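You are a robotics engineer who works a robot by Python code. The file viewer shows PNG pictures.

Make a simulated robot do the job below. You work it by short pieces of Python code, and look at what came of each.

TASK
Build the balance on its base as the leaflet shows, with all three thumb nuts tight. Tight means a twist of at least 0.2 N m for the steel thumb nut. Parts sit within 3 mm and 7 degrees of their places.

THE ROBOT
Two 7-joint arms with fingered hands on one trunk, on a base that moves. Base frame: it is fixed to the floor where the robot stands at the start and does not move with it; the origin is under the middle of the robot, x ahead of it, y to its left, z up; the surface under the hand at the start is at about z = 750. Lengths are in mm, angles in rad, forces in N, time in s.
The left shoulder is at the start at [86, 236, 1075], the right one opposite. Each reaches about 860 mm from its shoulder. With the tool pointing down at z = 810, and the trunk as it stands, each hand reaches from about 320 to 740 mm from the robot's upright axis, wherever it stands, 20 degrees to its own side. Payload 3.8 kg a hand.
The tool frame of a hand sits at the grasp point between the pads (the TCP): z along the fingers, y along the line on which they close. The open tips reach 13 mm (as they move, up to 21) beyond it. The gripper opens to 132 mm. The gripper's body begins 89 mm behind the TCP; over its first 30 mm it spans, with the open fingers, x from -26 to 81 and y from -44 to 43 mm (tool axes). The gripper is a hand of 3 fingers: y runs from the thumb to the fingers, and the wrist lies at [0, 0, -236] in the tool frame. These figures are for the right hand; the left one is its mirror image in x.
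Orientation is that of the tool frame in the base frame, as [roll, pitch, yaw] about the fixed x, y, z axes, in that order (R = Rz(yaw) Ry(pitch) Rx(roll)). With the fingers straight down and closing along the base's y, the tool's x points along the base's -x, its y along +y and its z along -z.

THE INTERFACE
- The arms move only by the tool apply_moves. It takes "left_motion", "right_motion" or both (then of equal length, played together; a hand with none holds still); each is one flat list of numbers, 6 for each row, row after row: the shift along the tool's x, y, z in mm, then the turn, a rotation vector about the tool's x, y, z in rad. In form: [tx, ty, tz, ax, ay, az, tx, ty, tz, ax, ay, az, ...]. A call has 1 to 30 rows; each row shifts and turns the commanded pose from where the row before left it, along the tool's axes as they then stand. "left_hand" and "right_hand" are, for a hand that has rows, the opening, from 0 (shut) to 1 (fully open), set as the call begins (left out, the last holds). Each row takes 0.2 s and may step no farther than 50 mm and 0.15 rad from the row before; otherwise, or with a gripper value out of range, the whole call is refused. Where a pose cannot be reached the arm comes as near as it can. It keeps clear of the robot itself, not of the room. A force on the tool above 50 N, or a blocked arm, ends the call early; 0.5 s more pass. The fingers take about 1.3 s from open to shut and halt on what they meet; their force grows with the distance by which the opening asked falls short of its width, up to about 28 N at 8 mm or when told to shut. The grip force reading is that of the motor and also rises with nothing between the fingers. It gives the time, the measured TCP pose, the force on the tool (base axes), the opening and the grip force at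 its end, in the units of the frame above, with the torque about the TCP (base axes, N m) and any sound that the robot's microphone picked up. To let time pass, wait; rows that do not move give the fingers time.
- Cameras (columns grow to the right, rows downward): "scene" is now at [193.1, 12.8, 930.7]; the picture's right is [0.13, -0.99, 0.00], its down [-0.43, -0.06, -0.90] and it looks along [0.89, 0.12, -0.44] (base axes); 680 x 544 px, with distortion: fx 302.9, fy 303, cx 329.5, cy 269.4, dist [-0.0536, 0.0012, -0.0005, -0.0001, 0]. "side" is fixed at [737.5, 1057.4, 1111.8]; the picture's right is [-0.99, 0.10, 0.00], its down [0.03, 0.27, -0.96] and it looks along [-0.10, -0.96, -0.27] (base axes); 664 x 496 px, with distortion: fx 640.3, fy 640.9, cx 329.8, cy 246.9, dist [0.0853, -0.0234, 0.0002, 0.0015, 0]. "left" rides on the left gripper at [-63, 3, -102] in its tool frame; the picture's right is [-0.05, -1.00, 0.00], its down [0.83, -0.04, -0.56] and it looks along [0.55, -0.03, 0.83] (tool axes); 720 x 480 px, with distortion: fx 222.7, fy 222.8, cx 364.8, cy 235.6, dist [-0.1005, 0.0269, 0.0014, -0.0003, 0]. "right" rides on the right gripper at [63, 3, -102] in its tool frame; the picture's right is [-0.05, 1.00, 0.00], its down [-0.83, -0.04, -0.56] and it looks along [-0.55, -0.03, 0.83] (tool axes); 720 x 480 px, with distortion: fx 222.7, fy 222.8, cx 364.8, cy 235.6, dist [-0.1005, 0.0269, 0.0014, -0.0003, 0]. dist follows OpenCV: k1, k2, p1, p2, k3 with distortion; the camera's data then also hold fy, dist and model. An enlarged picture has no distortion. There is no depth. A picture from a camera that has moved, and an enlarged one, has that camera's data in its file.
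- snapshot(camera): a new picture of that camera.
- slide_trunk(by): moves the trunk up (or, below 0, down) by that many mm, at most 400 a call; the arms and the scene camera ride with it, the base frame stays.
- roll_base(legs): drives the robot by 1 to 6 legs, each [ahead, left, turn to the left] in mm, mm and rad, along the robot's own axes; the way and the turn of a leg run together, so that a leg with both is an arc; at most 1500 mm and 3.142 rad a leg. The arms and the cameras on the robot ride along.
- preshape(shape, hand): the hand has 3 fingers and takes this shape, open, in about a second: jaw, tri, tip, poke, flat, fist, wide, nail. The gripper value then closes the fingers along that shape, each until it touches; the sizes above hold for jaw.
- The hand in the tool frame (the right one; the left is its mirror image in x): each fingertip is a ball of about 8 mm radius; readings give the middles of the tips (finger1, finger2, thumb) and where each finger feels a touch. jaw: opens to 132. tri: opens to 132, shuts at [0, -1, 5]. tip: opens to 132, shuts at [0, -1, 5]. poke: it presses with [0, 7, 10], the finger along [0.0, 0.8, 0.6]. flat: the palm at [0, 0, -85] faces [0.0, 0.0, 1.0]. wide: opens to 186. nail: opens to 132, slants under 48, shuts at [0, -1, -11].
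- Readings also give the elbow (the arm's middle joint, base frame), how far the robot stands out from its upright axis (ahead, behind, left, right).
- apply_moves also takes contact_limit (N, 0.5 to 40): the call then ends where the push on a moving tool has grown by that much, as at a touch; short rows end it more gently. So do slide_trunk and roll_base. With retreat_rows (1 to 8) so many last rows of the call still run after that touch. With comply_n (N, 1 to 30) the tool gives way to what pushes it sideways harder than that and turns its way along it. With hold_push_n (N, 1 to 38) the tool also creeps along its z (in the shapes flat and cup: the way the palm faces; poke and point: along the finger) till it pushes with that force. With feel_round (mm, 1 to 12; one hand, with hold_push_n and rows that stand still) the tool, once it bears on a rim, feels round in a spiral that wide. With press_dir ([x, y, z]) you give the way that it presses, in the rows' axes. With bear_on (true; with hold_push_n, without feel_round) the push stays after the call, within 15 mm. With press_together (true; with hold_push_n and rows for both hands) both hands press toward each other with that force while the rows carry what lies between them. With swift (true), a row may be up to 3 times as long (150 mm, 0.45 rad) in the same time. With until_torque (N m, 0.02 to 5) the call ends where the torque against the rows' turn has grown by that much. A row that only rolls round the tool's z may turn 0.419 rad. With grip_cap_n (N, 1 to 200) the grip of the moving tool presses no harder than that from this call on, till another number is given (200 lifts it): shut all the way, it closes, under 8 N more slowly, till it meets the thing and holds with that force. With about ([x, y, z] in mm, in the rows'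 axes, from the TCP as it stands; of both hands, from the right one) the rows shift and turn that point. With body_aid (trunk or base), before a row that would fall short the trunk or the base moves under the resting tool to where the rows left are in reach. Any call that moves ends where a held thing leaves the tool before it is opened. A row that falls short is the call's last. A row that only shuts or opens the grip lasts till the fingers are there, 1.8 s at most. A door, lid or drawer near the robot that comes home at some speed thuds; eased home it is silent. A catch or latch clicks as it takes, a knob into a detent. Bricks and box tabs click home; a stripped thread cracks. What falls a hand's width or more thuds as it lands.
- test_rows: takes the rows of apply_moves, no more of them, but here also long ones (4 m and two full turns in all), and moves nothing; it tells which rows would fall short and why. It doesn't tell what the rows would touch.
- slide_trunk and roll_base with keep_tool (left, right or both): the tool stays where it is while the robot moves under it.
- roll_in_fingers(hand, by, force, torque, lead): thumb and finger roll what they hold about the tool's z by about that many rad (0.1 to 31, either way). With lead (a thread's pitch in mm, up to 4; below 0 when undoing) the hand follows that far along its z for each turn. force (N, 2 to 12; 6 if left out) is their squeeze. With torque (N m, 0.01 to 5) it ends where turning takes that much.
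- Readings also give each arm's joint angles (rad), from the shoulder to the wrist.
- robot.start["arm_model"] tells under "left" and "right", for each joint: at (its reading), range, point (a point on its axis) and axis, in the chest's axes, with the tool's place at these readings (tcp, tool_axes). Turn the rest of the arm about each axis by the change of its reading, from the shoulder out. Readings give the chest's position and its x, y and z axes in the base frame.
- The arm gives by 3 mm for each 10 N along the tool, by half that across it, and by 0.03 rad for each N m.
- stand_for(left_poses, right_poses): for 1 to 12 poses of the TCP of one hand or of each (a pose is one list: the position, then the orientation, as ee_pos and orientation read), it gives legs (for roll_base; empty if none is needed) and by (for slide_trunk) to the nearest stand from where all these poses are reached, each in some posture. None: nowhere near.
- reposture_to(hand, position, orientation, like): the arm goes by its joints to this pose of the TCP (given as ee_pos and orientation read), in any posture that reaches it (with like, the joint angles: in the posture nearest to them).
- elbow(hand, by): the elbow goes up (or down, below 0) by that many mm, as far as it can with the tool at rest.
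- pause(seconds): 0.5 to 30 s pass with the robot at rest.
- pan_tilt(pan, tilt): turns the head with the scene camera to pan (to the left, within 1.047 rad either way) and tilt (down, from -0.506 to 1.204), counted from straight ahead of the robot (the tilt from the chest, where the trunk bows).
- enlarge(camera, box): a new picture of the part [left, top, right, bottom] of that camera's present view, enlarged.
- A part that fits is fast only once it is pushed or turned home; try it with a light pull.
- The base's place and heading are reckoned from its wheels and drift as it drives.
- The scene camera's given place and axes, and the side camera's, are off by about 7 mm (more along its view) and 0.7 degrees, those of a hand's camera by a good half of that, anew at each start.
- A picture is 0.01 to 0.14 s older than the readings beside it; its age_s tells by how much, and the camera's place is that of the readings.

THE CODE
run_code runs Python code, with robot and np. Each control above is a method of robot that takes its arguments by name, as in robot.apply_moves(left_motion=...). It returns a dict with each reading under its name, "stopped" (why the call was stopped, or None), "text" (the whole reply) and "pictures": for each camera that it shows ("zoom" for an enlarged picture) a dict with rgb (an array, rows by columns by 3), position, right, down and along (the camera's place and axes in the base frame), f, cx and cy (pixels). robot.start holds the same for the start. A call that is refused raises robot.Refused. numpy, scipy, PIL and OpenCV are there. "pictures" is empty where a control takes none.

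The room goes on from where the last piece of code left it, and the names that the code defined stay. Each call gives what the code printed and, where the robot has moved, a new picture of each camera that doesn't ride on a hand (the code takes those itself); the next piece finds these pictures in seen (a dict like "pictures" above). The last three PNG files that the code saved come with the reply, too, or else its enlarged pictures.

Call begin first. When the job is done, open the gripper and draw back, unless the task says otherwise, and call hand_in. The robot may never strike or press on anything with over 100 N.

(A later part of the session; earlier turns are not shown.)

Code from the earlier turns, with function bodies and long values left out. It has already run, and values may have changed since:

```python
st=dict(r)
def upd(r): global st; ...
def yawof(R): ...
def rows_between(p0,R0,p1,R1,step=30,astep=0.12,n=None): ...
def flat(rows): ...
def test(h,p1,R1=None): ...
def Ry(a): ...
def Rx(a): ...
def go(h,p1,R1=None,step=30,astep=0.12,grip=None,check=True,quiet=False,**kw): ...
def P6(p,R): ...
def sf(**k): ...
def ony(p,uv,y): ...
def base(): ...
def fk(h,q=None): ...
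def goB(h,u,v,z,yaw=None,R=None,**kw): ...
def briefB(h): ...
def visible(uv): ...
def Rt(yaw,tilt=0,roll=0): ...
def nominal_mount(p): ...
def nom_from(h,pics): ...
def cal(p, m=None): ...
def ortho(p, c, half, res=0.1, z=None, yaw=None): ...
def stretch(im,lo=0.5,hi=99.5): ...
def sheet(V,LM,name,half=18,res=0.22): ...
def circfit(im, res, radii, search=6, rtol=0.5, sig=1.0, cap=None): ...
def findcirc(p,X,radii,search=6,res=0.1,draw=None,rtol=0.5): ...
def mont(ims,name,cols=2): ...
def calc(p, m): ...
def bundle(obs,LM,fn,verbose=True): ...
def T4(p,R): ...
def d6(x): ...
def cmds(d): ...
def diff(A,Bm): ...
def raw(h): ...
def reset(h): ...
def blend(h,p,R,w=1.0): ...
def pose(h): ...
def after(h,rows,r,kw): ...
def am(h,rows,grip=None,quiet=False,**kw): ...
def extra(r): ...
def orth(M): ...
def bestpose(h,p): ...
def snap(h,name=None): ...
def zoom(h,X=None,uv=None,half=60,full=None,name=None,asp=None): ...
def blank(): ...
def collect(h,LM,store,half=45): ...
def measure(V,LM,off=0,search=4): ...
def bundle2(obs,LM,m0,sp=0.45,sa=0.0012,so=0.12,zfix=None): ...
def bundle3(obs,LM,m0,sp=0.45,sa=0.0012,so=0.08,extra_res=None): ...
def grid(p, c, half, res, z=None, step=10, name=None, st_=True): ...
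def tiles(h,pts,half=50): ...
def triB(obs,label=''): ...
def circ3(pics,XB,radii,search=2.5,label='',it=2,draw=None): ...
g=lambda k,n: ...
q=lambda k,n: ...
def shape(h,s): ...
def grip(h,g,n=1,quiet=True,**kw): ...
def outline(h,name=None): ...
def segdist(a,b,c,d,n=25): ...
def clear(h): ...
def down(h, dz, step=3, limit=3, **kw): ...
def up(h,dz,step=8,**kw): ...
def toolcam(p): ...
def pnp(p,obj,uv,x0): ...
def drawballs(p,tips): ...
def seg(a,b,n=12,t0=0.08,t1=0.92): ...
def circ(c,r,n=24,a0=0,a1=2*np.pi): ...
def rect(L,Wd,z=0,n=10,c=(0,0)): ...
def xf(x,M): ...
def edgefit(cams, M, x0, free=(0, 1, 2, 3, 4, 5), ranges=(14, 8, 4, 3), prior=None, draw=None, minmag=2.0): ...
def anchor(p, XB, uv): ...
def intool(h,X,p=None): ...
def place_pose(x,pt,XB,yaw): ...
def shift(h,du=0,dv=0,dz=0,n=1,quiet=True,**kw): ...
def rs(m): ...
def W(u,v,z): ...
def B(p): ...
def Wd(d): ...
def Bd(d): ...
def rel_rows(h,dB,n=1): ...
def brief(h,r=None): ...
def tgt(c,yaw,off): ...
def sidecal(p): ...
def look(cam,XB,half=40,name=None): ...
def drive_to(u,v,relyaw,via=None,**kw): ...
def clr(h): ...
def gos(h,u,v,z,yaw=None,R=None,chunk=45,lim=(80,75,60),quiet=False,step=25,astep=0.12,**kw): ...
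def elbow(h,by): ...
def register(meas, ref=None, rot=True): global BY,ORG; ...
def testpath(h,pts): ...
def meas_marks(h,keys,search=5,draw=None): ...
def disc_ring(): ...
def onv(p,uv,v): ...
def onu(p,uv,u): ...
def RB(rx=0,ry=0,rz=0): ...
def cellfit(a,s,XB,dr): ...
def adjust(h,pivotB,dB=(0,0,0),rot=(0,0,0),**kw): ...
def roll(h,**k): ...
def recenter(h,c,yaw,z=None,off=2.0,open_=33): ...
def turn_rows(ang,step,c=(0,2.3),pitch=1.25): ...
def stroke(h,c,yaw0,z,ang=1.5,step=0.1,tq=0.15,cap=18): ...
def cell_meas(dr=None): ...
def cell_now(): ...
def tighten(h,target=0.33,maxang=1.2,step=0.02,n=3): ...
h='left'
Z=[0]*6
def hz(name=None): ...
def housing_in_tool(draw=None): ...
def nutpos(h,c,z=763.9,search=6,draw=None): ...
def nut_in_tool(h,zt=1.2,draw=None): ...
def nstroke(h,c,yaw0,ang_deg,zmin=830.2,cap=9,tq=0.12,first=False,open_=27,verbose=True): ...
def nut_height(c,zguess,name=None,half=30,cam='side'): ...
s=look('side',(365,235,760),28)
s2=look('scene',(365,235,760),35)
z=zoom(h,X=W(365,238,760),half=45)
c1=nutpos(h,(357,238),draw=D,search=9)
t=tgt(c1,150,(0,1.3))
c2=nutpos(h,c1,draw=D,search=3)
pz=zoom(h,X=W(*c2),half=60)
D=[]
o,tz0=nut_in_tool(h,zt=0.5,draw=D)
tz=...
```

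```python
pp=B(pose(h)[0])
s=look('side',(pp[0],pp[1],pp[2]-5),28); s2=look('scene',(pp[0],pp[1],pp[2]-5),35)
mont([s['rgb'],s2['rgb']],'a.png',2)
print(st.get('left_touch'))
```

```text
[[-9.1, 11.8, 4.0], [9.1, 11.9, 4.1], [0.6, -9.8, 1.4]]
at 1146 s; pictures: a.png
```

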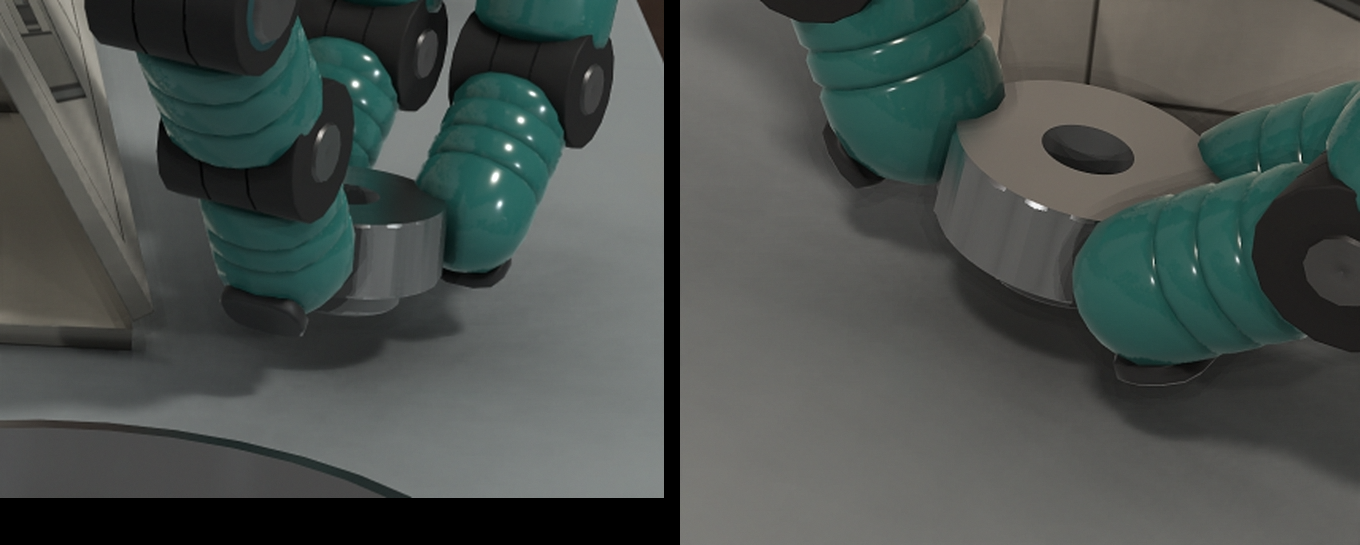

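```python
r=shift(h,-8,35,0,n=6)
r=down(h,8,step=1,limit=3)
r=grip(h,34/132,n=4); reset(h); brief(h)
r=up(h,6,step=2)
pp=B(pose(h)[0]); D=[]
c2=nutpos(h,(pp[0]-1,pp[1]-2),draw=D,search=4)
t=tgt(c2,130,(0,1.5))
r=goB(h,t[0],t[1],770,130,step=4,quiet=True)
c2=nutpos(h,c2,draw=D,search=3)
pz=zoom(h,X=W(*c2),half=60); o=intool(h,W(*c2),pz); print('in tool',o)
r=am(h,[[o[0]+0.1,o[1]-1.8,0,0,0,0]],quiet=True)
r=down(h,7,step=1,limit=3)
r=grip(h,20.5/132,n=6,grip_cap_n=200); brief(h); print(st['left_fingertips'],st.get('left_touch'))
r=up(h,6,step=2)
o,tz0=nut_in_tool(h,zt=0.5,draw=D)
for i in range(3):
    r=am(h,rel_rows(h,(-10,10,0),1)+rel_rows(h,(10,-10,0),1)+[Z]*18,quiet=True)
    print(st['left_grip_width'],st['left_grip_force'],st['left_fingertips'],st.get('left_touch')); o,tz=nut_in_tool(h,zt=0.5,draw=D)
pp=B(pose(h)[0])
s=look('side',(pp[0],pp[1],pp[2]-5),28); s2=look('scene',(pp[0],pp[1],pp[2]-5),35)
mont([tz0['rgb'],tz['rgb'],s['rgb'],s2['rgb']],'a.png',2)
```

```text
left B=[347.3 274.2 763.9] raw=[347.3 274.2 763.9] yaw=149.8 tilt=0.2 FB=[ 0.4 -0.   1. ] TB=[0.03 0.05 0.02] w=23.3 gf=27.8 STOP
   >> left_touch: [[-9.2, 11.2, 4.4], [8.5, 12.1, 3.9], [0.2, -10.1, 2.0]] | stopped in row 8 (left hand): the force on the tool changed by as much as was asked; the commanded pose now lies on the row's line, as far along as the tool got
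left B=[347.3 274.1 764.2] raw=[347.3 274.1 764.2] yaw=149.8 tilt=0.2 FB=[-0.1  0.6  1.5] TB=[-0.01 -0.    0.03] w=34.0 gf=0.1
left B=[347.5 274.6 769.9] raw=[347.7 275.  769.5] yaw=149.8 tilt=0.2 FB=[ 0.3  0.8 -0.2] TB=[0.03 0.01 0.  ] w=35.1 gf=0.1
nut [346.84 273.   763.9 ] [ 4.41 12.61]
nut [346.59 273.55 763.9 ] [ 4.41 12.62]
in tool [0.042 1.723 5.976]
left B=[347.9 274.5 763.5] raw=[347.4 275.3 765.3] yaw=130.0 tilt=0.1 FB=[0.2 0.  0.2] TB=[-0.    0.01 -0.02] w=35.0 gf=0.0
   >> left_touch: [[-12.7, 23.1, 14.5], -, -]
left B=[347.9 274.5 763.5] raw=[347.3 275.3 765.2] yaw=130.0 tilt=0.1 FB=[ 0.3 -0.4 -1. ] TB=[0.02 0.01 0.  ] w=21.7 gf=6.3
[[-11.9, 17.7, 3.6], [12.0, 16.3, 5.3], [0.1, -17.7, 3.0]] [[-8.1, 12.5, 4.1], [8.2, 11.8, 5.6], [-0.3, -11.9, 3.2]]
left B=[347.8 274.4 769.4] raw=[347.4 274.2 769.1] yaw=130.0 tilt=0.1 FB=[-0.   0.2 -0.2] TB=[ 0.03 -0.01  0.  ] w=21.1 gf=2.6
   >> left_touch: [[-7.1, 12.8, 5.5], [8.2, 11.8, 5.3], [-1.6, -10.4, 4.9]]
nut in tool [-0.27  1.54  0.5 ] [ 4.42 12.72]
19.2 0.7 [[-11.9, 18.1, 4.9], [12.2, 18.6, 4.5], [-0.1, -19.2, 3.7]] [[-6.9, 11.9, 4.9], [7.8, 12.0, 5.1], [-0.4, -10.9, 3.4]]
nut in tool [-1.35  1.41  0.5 ] [ 4.39 12.61]
19.2 0.7 [[-11.9, 18.1, 4.9], [12.2, 18.6, 4.5], [-0.1, -19.2, 3.7]] [[-6.9, 11.7, 4.1], [7.6, 11.4, 5.1], [-1.4, -11.8, 3.8]]
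nut in tool [-1.36  1.58  0.5 ] [ 4.37 12.59]
19.2 0.7 [[-11.9, 18.1, 4.9], [12.2, 18.6, 4.5], [-0.1, -19.2, 3.7]] [[-6.6, 12.3, 5.2], [8.6, 12.4, 5.1], [-0.6, -10.8, 4.5]]
nut in tool [-1.37  1.58  0.5 ] [ 4.38 12.6 ]
at 1171 s; pictures: scene, side, a.png
```

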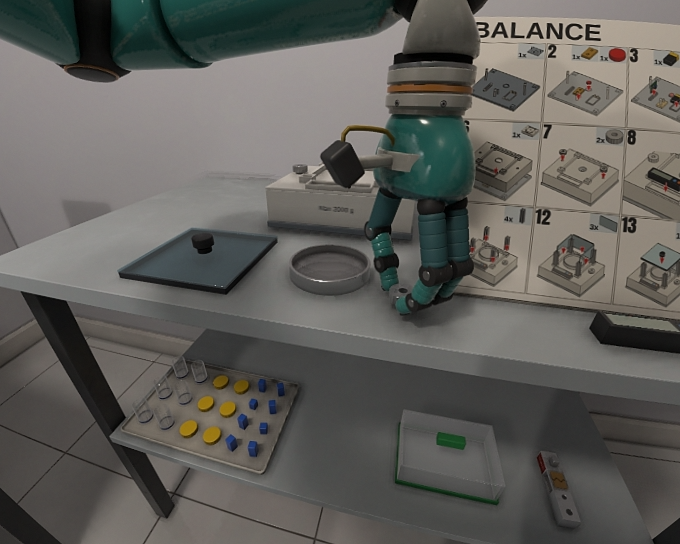

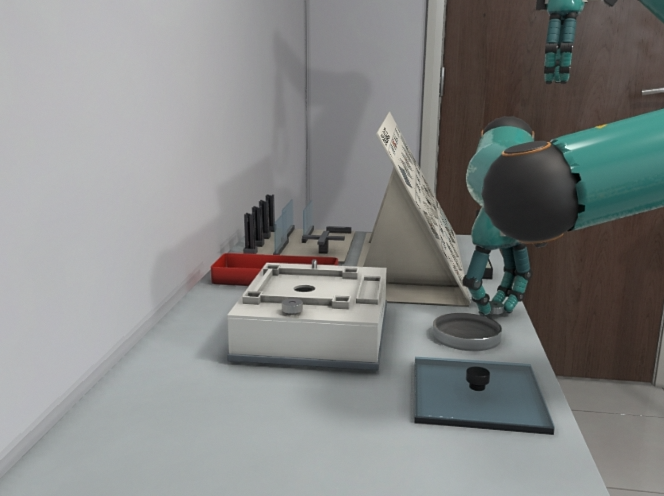

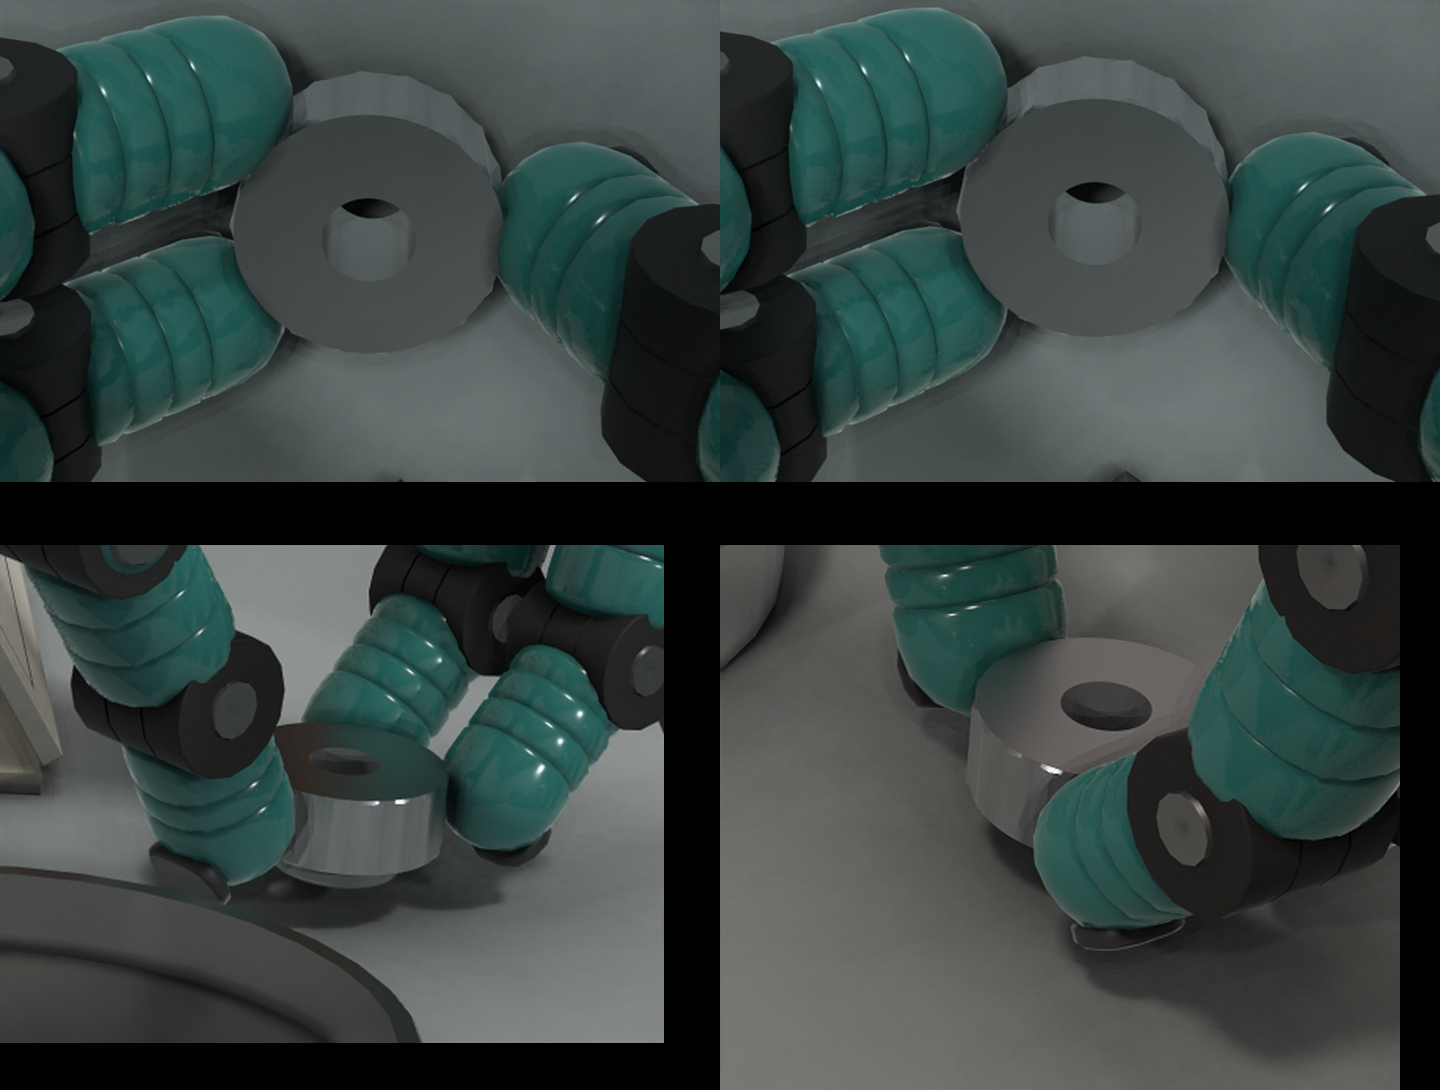

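```python
r=grip(h,17/132,n=6); brief(h); print(st['left_fingertips'],st.get('left_touch'))
o,tz0=nut_in_tool(h,zt=0.5,draw=D)
for i in range(4):
    r=am(h,rel_rows(h,(-6,-14,4),1)+rel_rows(h,(6,14,-4),1)+[Z]*3+rel_rows(h,(-12,0,0),1)+rel_rows(h,(12,0,0),1)+[Z]*12,quiet=True)
    print(st['left_grip_width'],st['left_grip_force'],st['left_fingertips'],st.get('left_touch')); o,tz=nut_in_tool(h,zt=0.5,draw=D)
pp=B(pose(h)[0])
s=look('side',(pp[0],pp[1],pp[2]-5),28); s2=look('scene',(pp[0],pp[1],pp[2]-5),35)
mont([tz0['rgb'],tz['rgb'],s['rgb'],s2['rgb']],'a.png',2)
```

```text
left B=[347.7 274.6 769.2] raw=[347.4 275.3 769.8] yaw=130.0 tilt=0.1 FB=[ 0.4 -0.  -1.3] TB=[0.01 0.03 0.  ] w=19.0 gf=5.1
[[-11.9, 17.3, 6.0], [12.8, 16.9, 4.8], [0.2, -17.9, 4.7]] [[-8.4, 11.6, 5.6], [8.8, 12.3, 4.7], [0.0, -11.5, 4.2]]
nut in tool [-1.3   1.91  0.5 ] [ 4.43 12.77]
17.6 3.0 [[-11.9, 17.3, 6.0], [12.8, 16.9, 4.8], [0.2, -17.9, 4.7]] [[-9.0, 12.1, 4.9], [8.2, 11.9, 5.4], [-1.4, -10.9, 3.9]]
nut in tool [-1.49  1.71  0.5 ] [ 4.39 12.6 ]
17.7 2.8 [[-11.9, 17.3, 6.0], [12.8, 16.9, 4.8], [0.2, -17.9, 4.7]] [[-8.3, 12.1, 4.6], [8.0, 12.0, 5.1], [-0.8, -10.6, 3.7]]
nut in tool [-1.5   1.62  0.5 ] [ 4.39 12.61]
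18.1 2.7 [[-11.9, 17.3, 6.0], [12.8, 16.9, 4.8], [0.2, -17.9, 4.7]] [[-8.0, 11.8, 4.8], [7.2, 11.7, 5.3], [-0.8, -11.3, 4.8]]
nut in tool [-1.52  1.61  0.5 ] [ 4.38 12.61]
18.1 3.3 [[-11.9, 17.3, 6.0], [12.8, 16.9, 4.8], [0.2, -17.9, 4.7]] [[-7.8, 12.0, 4.9], [7.8, 11.7, 4.9], [-1.7, -10.3, 3.7]]
nut in tool [-1.51  1.63  0.5 ] [ 4.38 12.6 ]
at 1188 s; pictures: scene, side, a.png
```

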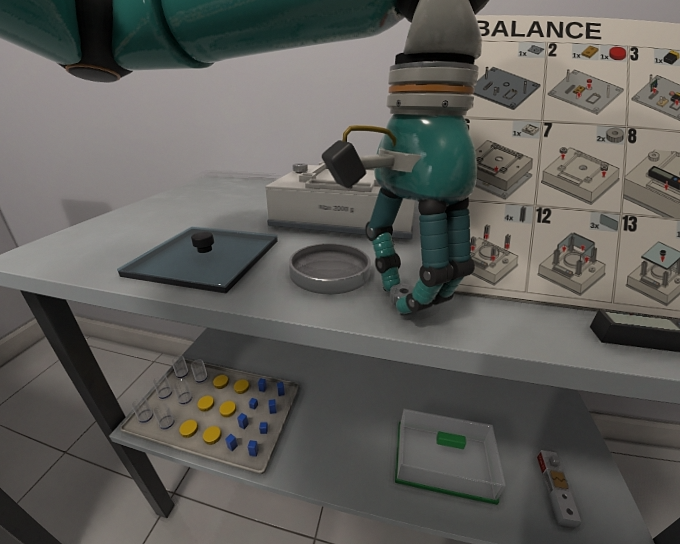

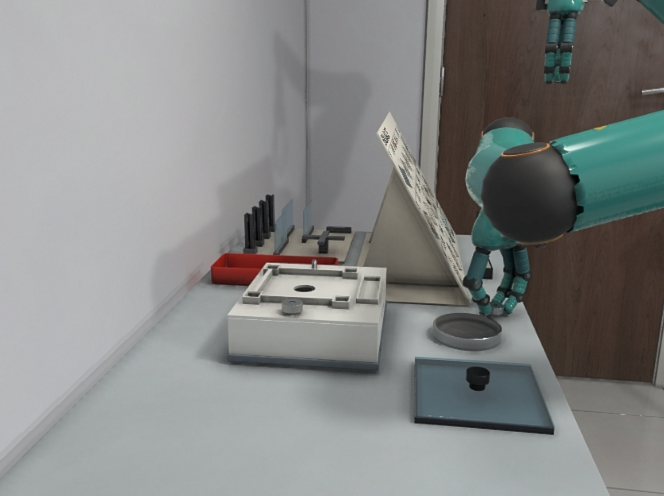

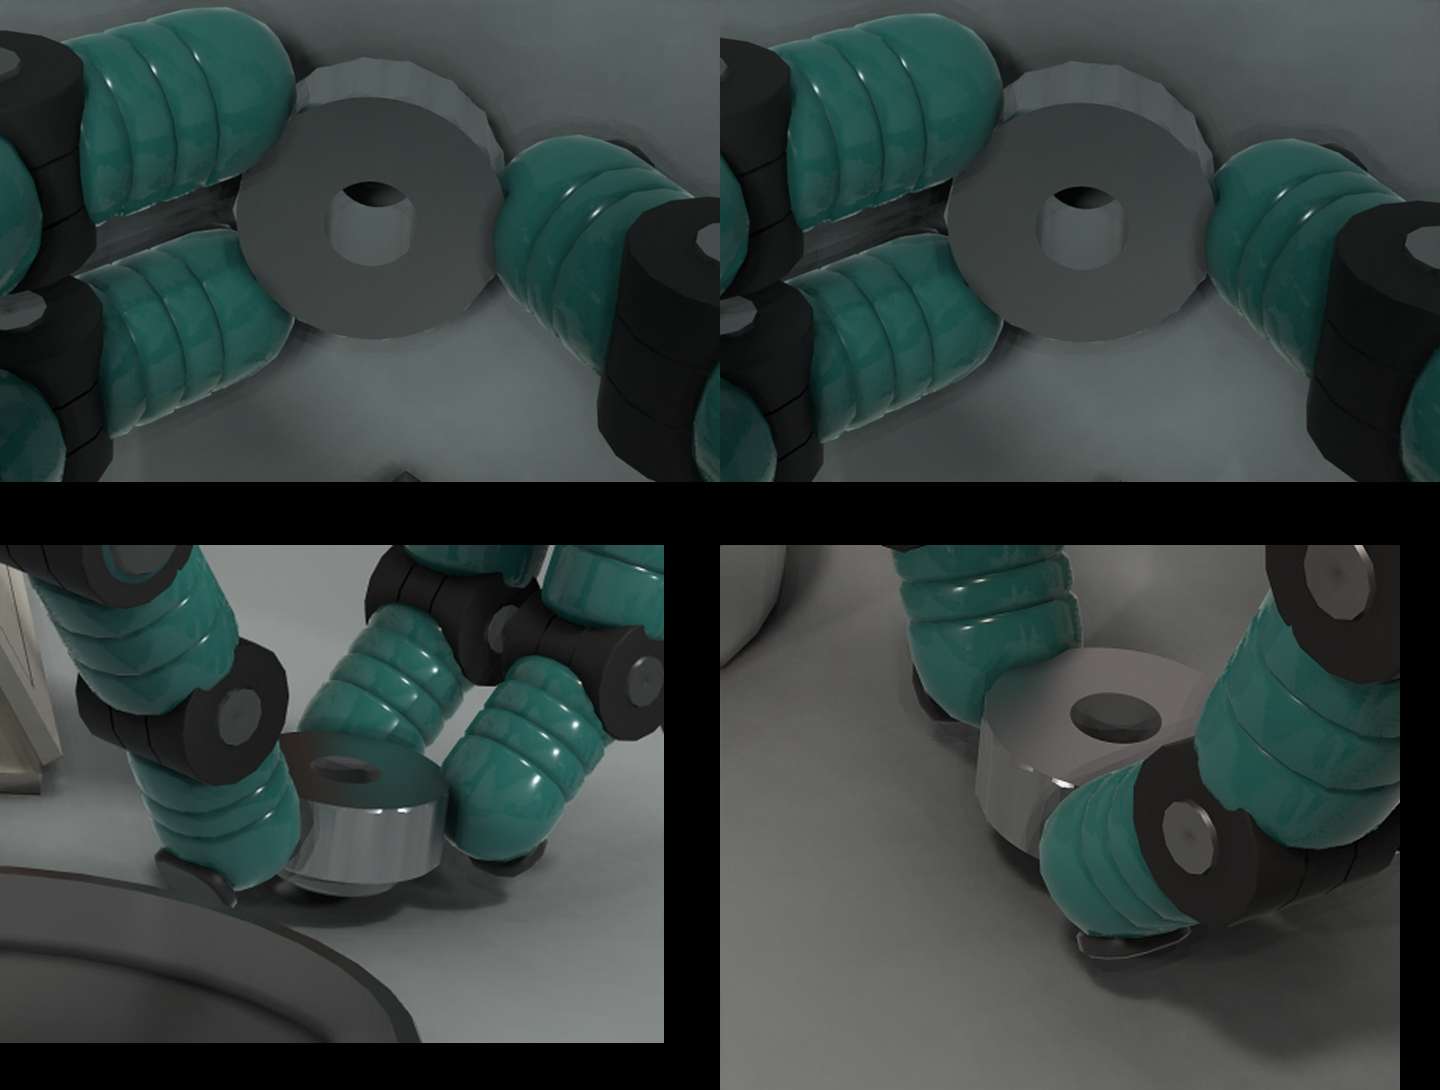

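```python
r=down(h,8,step=1,limit=3)
r=am(h,[Z]*3,hold_push_n=2,quiet=True)
r=grip(h,13.5/132,n=5); brief(h); print(st['left_fingertips'],st.get('left_touch'))
r=up(h,6,step=2)
o,tz0=nut_in_tool(h,zt=0.5,draw=D)
for i in range(4):
    r=am(h,rel_rows(h,(-6,-14,4),1)+rel_rows(h,(6,14,-4),1)+[Z]*3+rel_rows(h,(-12,0,0),1)+rel_rows(h,(12,0,0),1)+[Z]*12,quiet=True)
    print(st['left_grip_width'],st['left_grip_force'],st['left_fingertips'],st.get('left_touch')); o,tz=nut_in_tool(h,zt=0.5,draw=D)
pp=B(pose(h)[0])
s=look('side',(pp[0],pp[1],pp[2]-5),28); s2=look('scene',(pp[0],pp[1],pp[2]-5),35)
mont([tz0['rgb'],tz['rgb'],s['rgb'],s2['rgb']],'a.png',2)
```

```text
left B=[348.3 274.  765. ] raw=[348.3 274.  765. ] yaw=130.0 tilt=0.1 FB=[-0.7  0.5  1. ] TB=[-0.01  0.02 -0.01] w=19.6 gf=3.6 STOP
   >> left_touch: [[-7.6, 11.7, 4.2], [8.3, 13.1, 5.1], [-1.1, -10.7, 4.6]] | stopped in row 8 (left hand): the force on the tool changed by as much as was asked; the commanded pose now lies on the row's line, as far along as the tool got
left B=[348.3 274.  764.8] raw=[348.4 274.  764.5] yaw=130.0 tilt=0.1 FB=[ 1.2 -0.6  1.1] TB=[-0.03  0.    0.01] w=19.0 gf=18.4
[[-11.9, 17.3, 6.0], [12.1, 16.1, 5.3], [-0.4, -15.1, 3.3]] [[-7.8, 11.5, 5.0], [6.6, 11.6, 4.9], [-1.2, -10.3, 3.1]]
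left B=[348.  274.4 770.1] raw=[347.7 274.7 769.3] yaw=130.0 tilt=0.3 FB=[ 0.  -0.2  0. ] TB=[-0.01  0.01  0.  ] w=19.0 gf=18.8
   >> left_touch: [[-7.6, 12.4, 5.0], [7.2, 12.4, 4.7], [-1.4, -9.7, 2.9]]
nut in tool [-1.13  2.34  0.5 ] [ 4.41 12.67]
18.3 18.8 [[-11.9, 17.3, 6.0], [11.5, 14.9, 5.0], [-0.4, -15.1, 3.3]] [[-7.9, 11.7, 5.4], [6.8, 12.2, 5.1], [-1.5, -10.2, 3.7]]
nut in tool [-1.13  2.34  0.5 ] [ 4.41 12.68]
18.3 18.2 [[-11.9, 17.3, 6.0], [11.5, 14.9, 5.0], [-0.4, -15.1, 3.3]] [[-7.5, 12.7, 4.9], [7.1, 12.3, 4.7], [-1.4, -9.4, 3.3]]
nut in tool [-1.14  2.33  0.5 ] [ 4.4  12.67]
18.6 19.1 [[-11.9, 17.3, 6.0], [11.5, 14.9, 5.0], [-0.6, -16.2, 2.5]] [[-8.6, 12.1, 5.1], [6.8, 11.7, 5.2], [-0.9, -10.9, 2.7]]
nut in tool [-1.23  2.18  0.5 ] [ 4.4  12.68]
18.5 18.0 [[-11.8, 15.6, 4.8], [12.1, 15.2, 4.3], [-0.6, -16.2, 2.5]] [[-8.2, 12.0, 5.1], [6.7, 11.3, 4.8], [-1.5, -10.9, 2.9]]
nut in tool [-1.28  1.92  0.5 ] [ 4.42 12.71]
at 1209 s; pictures: scene, side, a.png
```

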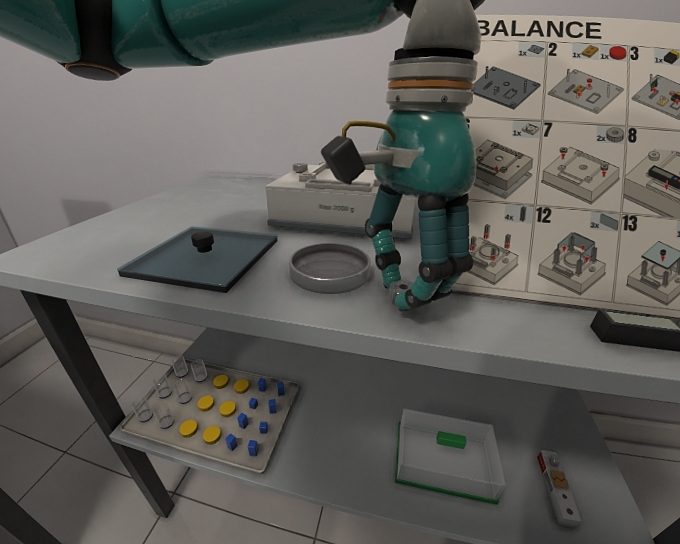

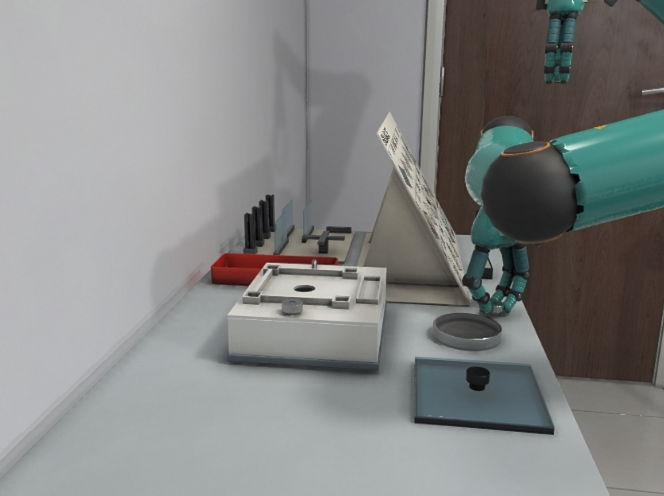

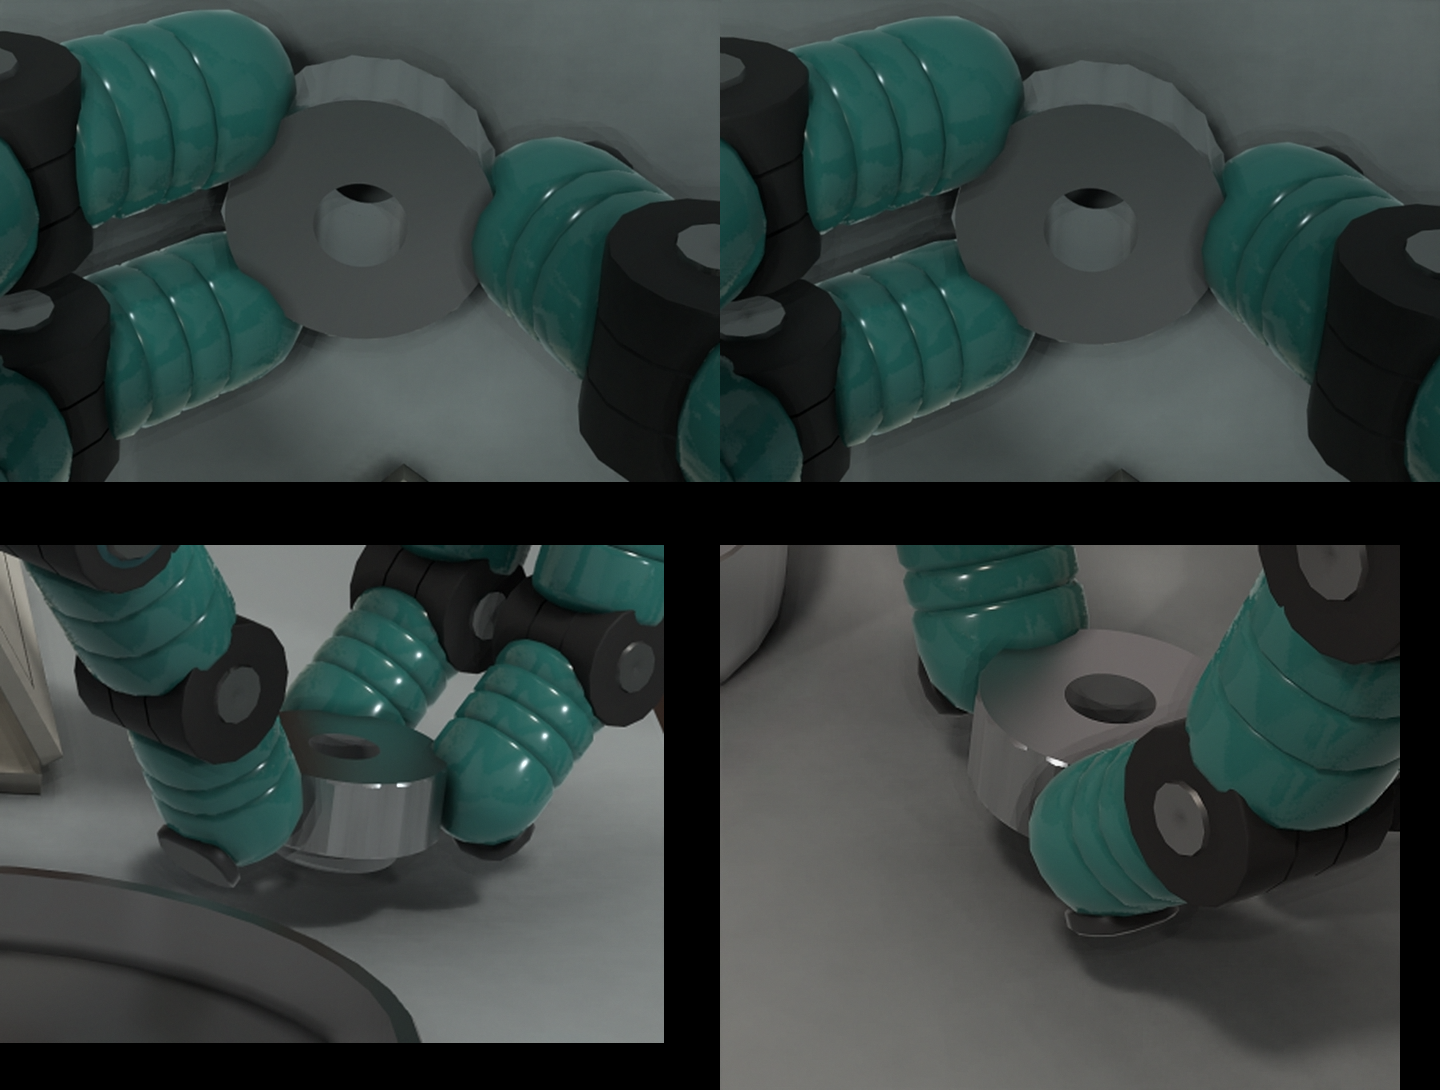

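```python
for yaw in (130,100,66):
    print(yaw); testpath(h,[(348,300,795,130),(470,310,795,130),(470,310,852,130),(616.6,284.7,852,yaw),(616.6,284.7,830,yaw)])
print(clear(h))
```

```text
130
every row is in reach
100
every row is in reach
66
every row is in reach
leaflet top to axes: upper arm 375 forearm 183 hand 183; elbow [363. 575. 995.]
at 1209 s; pictures: scene, side
```

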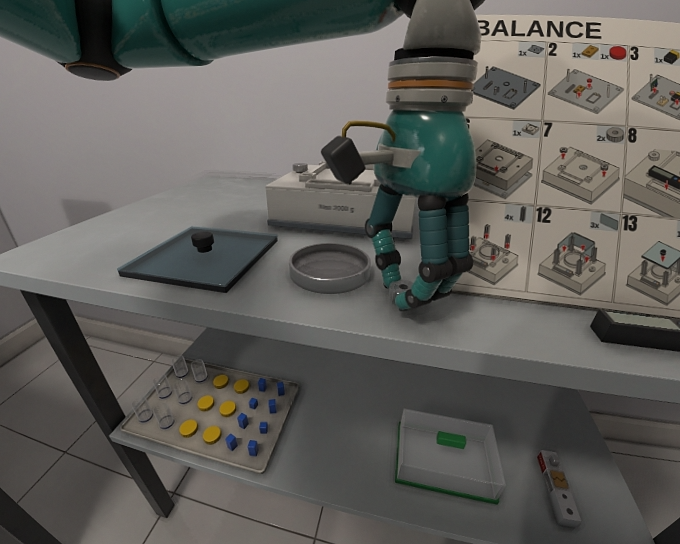

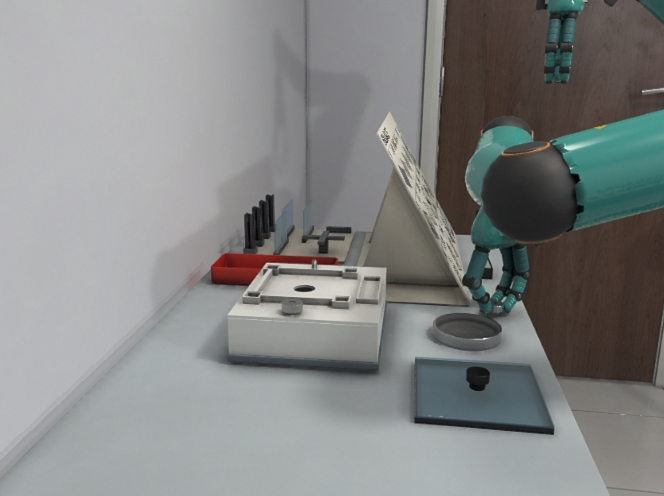

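```python
def chk():
    print('  w',st['left_grip_width'],'gf',st['left_grip_force'],st.get('left_touch'))
r=goB(h,348,280,795,130,step=6,quiet=True); chk()
r=goB(h,375,325,795,130,step=8,quiet=True); chk()
r=goB(h,465,330,795,130,step=8,quiet=True); chk()
o,tz0=nut_in_tool(h,zt=0.5)
assert abs(o[0]+1.2)<1 and st['left_grip_force']>10
r=goB(h,465,330,852,130,step=8,quiet=True); chk()
r=goB(h,590,330,852,130,step=8,quiet=True); chk(); print(clear(h))
o,tz0=nut_in_tool(h,zt=0.5)
SRc=np.array([616.7,284.6])
t=tgt(SRc,130,(o[0],o[1]))
r=goB(h,t[0],t[1],852,130,step=6,quiet=True); chk(); print(clear(h))
r=goB(h,t[0],t[1],847.5,130,step=3)
o,tz=nut_in_tool(h,zt=0.5)
s=look('side',(616.6,284.7,834),24); s2=look('scene',(616.6,284.7,834),28)
mont([tz['rgb'],s['rgb'],s2['rgb']],'a.png',2)
```

```text
w 18.5 gf 18.0 [[-8.6, 11.4, 5.1], [7.1, 11.8, 3.7], [-0.4, -11.5, 3.3]]
  w 18.5 gf 18.0 [[-8.5, 12.1, 4.6], [7.0, 12.2, 4.2], [-0.8, -11.0, 2.8]]
  w 18.5 gf 18.4 [[-7.8, 11.7, 4.6], [7.5, 13.0, 4.0], [-1.2, -11.4, 2.7]]
nut in tool [-1.32  1.9   0.5 ] [ 4.43 12.71]
  w 18.6 gf 18.1 [[-8.7, 11.8, 5.0], [6.8, 11.6, 4.0], [-1.4, -10.8, 4.5]]
  w 18.6 gf 17.9 [[-7.8, 11.9, 4.9], [7.0, 12.0, 3.3], [-1.0, -10.8, 4.4]]
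leaflet top to axes: upper arm 339 forearm 130 hand 110; elbow [ 381.  542. 1055.]
nut in tool [-1.34  1.9   0.5 ] [ 4.42 12.71]
  w 18.7 gf 18.5 [[-7.8, 12.4, 4.6], [8.0, 11.9, 4.3], [-0.9, -10.1, 3.9]]
leaflet top to axes: upper arm 278 forearm 113 hand 100; elbow [ 385.  472. 1063.]
left B=[618.8 284.9 847.5] raw=[616.1 285.9 847.3] yaw=130.0 tilt=0.2 FB=[-0.5  0.1  0. ] TB=[ 0.   -0.02  0.  ] w=18.7 gf=18.1
   >> left_touch: [[-8.0, 12.2, 4.6], [6.5, 11.2, 3.9], [-0.7, -10.4, 4.1]]
nut in tool [-1.33  1.92  0.5 ] [ 4.42 12.69]
at 1223 s; pictures: scene, side, a.png
```

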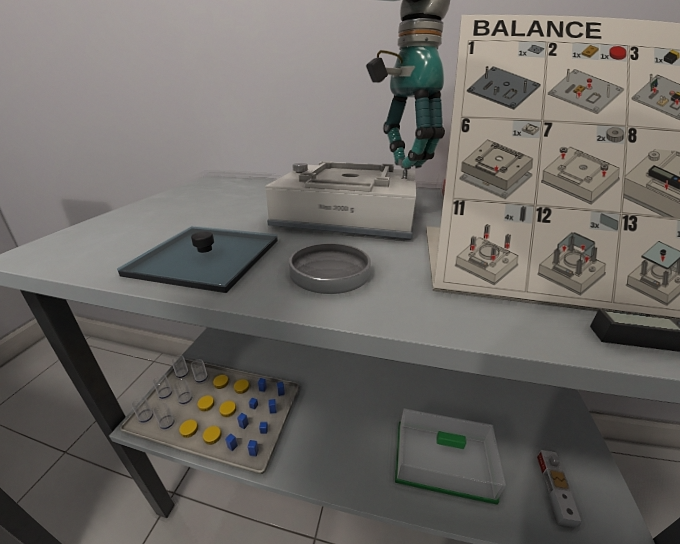

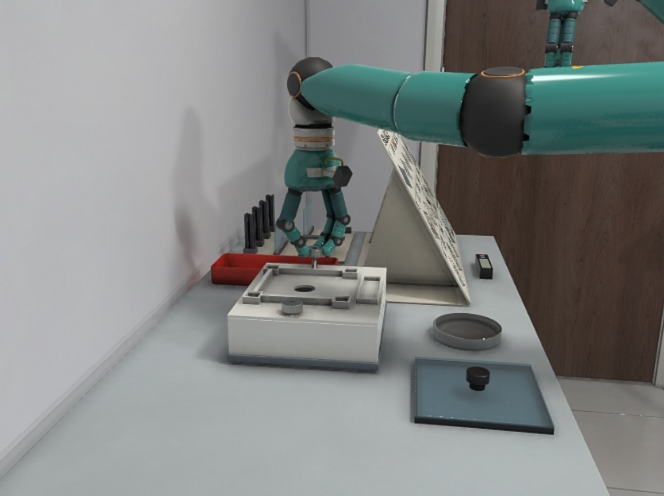

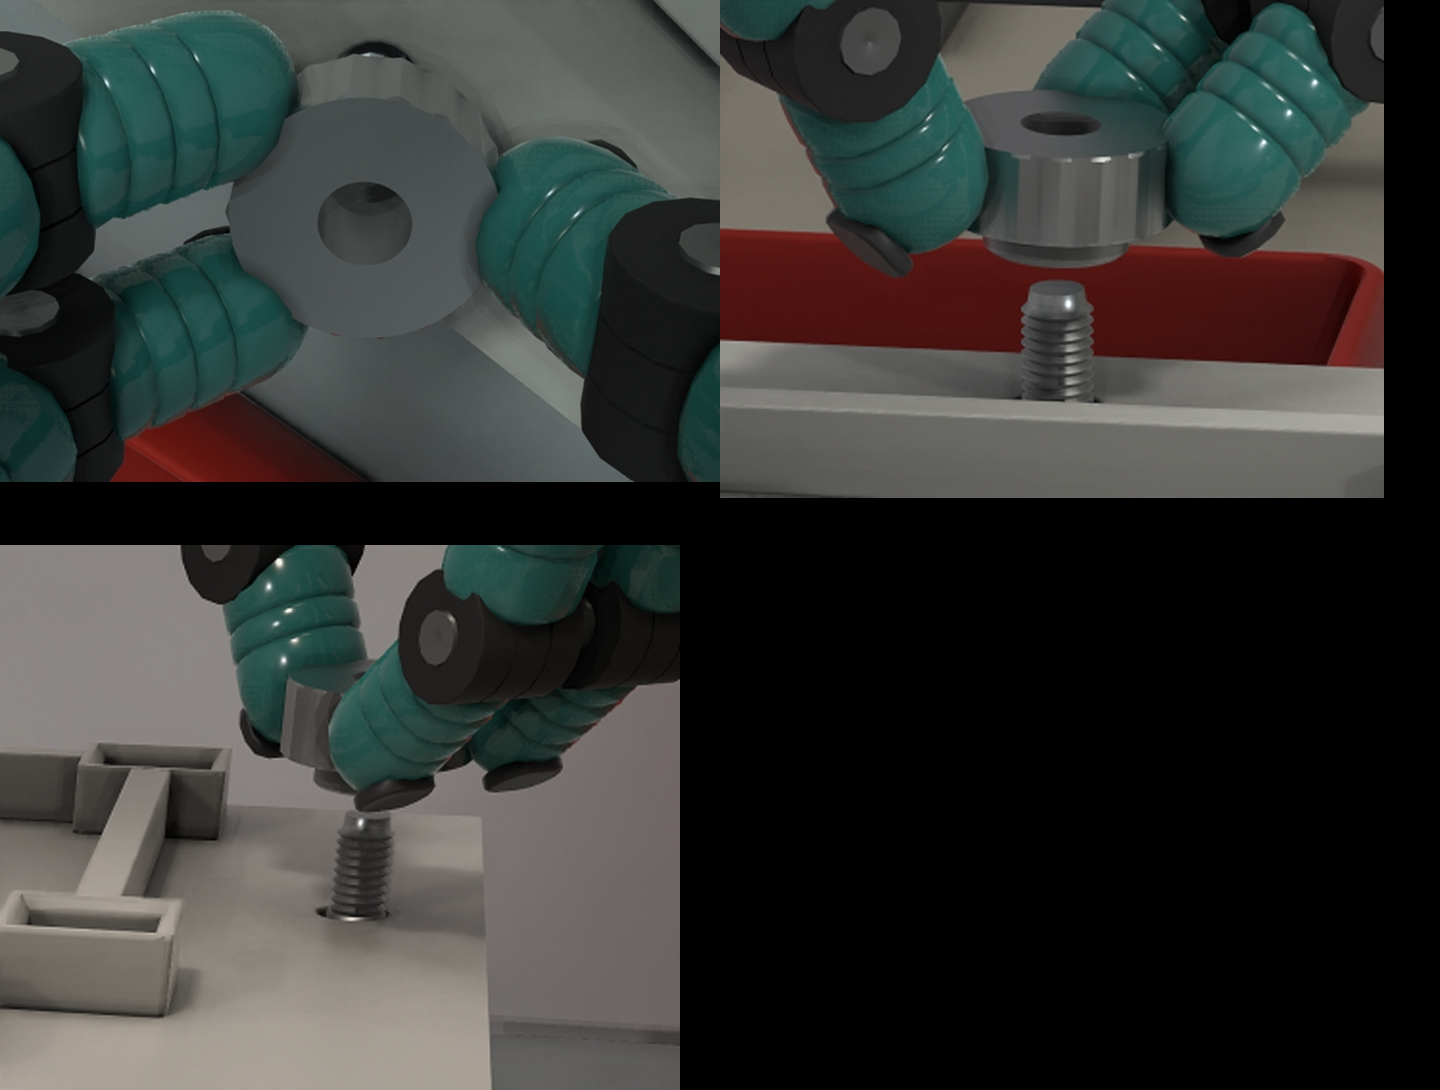

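```python
r=down(h,16,step=1,limit=3)
r=am(h,[Z]*3,hold_push_n=2)
o,tz=nut_in_tool(h,zt=0.5)
s=look('side',(616.6,284.7,828),24); s2=look('scene',(616.6,284.7,828),28)
p,R=raw(h); print('centre',B(p+R@o))
mont([tz['rgb'],s['rgb'],s2['rgb']],'a.png',2)
```

```text
left B=[618.4 285.4 836.1] raw=[618.4 285.4 836.1] yaw=129.9 tilt=0.2 FB=[-0.1 -0.2  0.4] TB=[-0.01  0.04  0.01] w=18.7 gf=17.6 STOP
   >> left_touch: [[-8.0, 12.1, 4.9], [6.9, 12.2, 4.1], [-0.3, -11.5, 2.4]] | stopped in row 16 (left hand): the force on the tool changed by as much as was asked; the commanded pose now lies on the row's line, as far along as the tool got
left B=[618.4 285.4 836. ] raw=[618.4 285.4 836. ] yaw=130.0 tilt=0.2 FB=[-0.8  0.1  1.8] TB=[-0.02  0.05  0.01] w=18.7 gf=18.6
   >> left_mean force: [0.51, -0.34, 1.03] | left_touch: [[-8.2, 11.1, 4.9], [7.2, 12.3, 3.9], [-1.3, -10.6, 3.0]] | right_mean force: [0.01, -0.39, -0.23]
nut in tool [-1.    1.71  0.5 ] [ 4.38 12.59]
centre [616.459 285.108 835.493]
at 1228 s; pictures: scene, side, a.png
```

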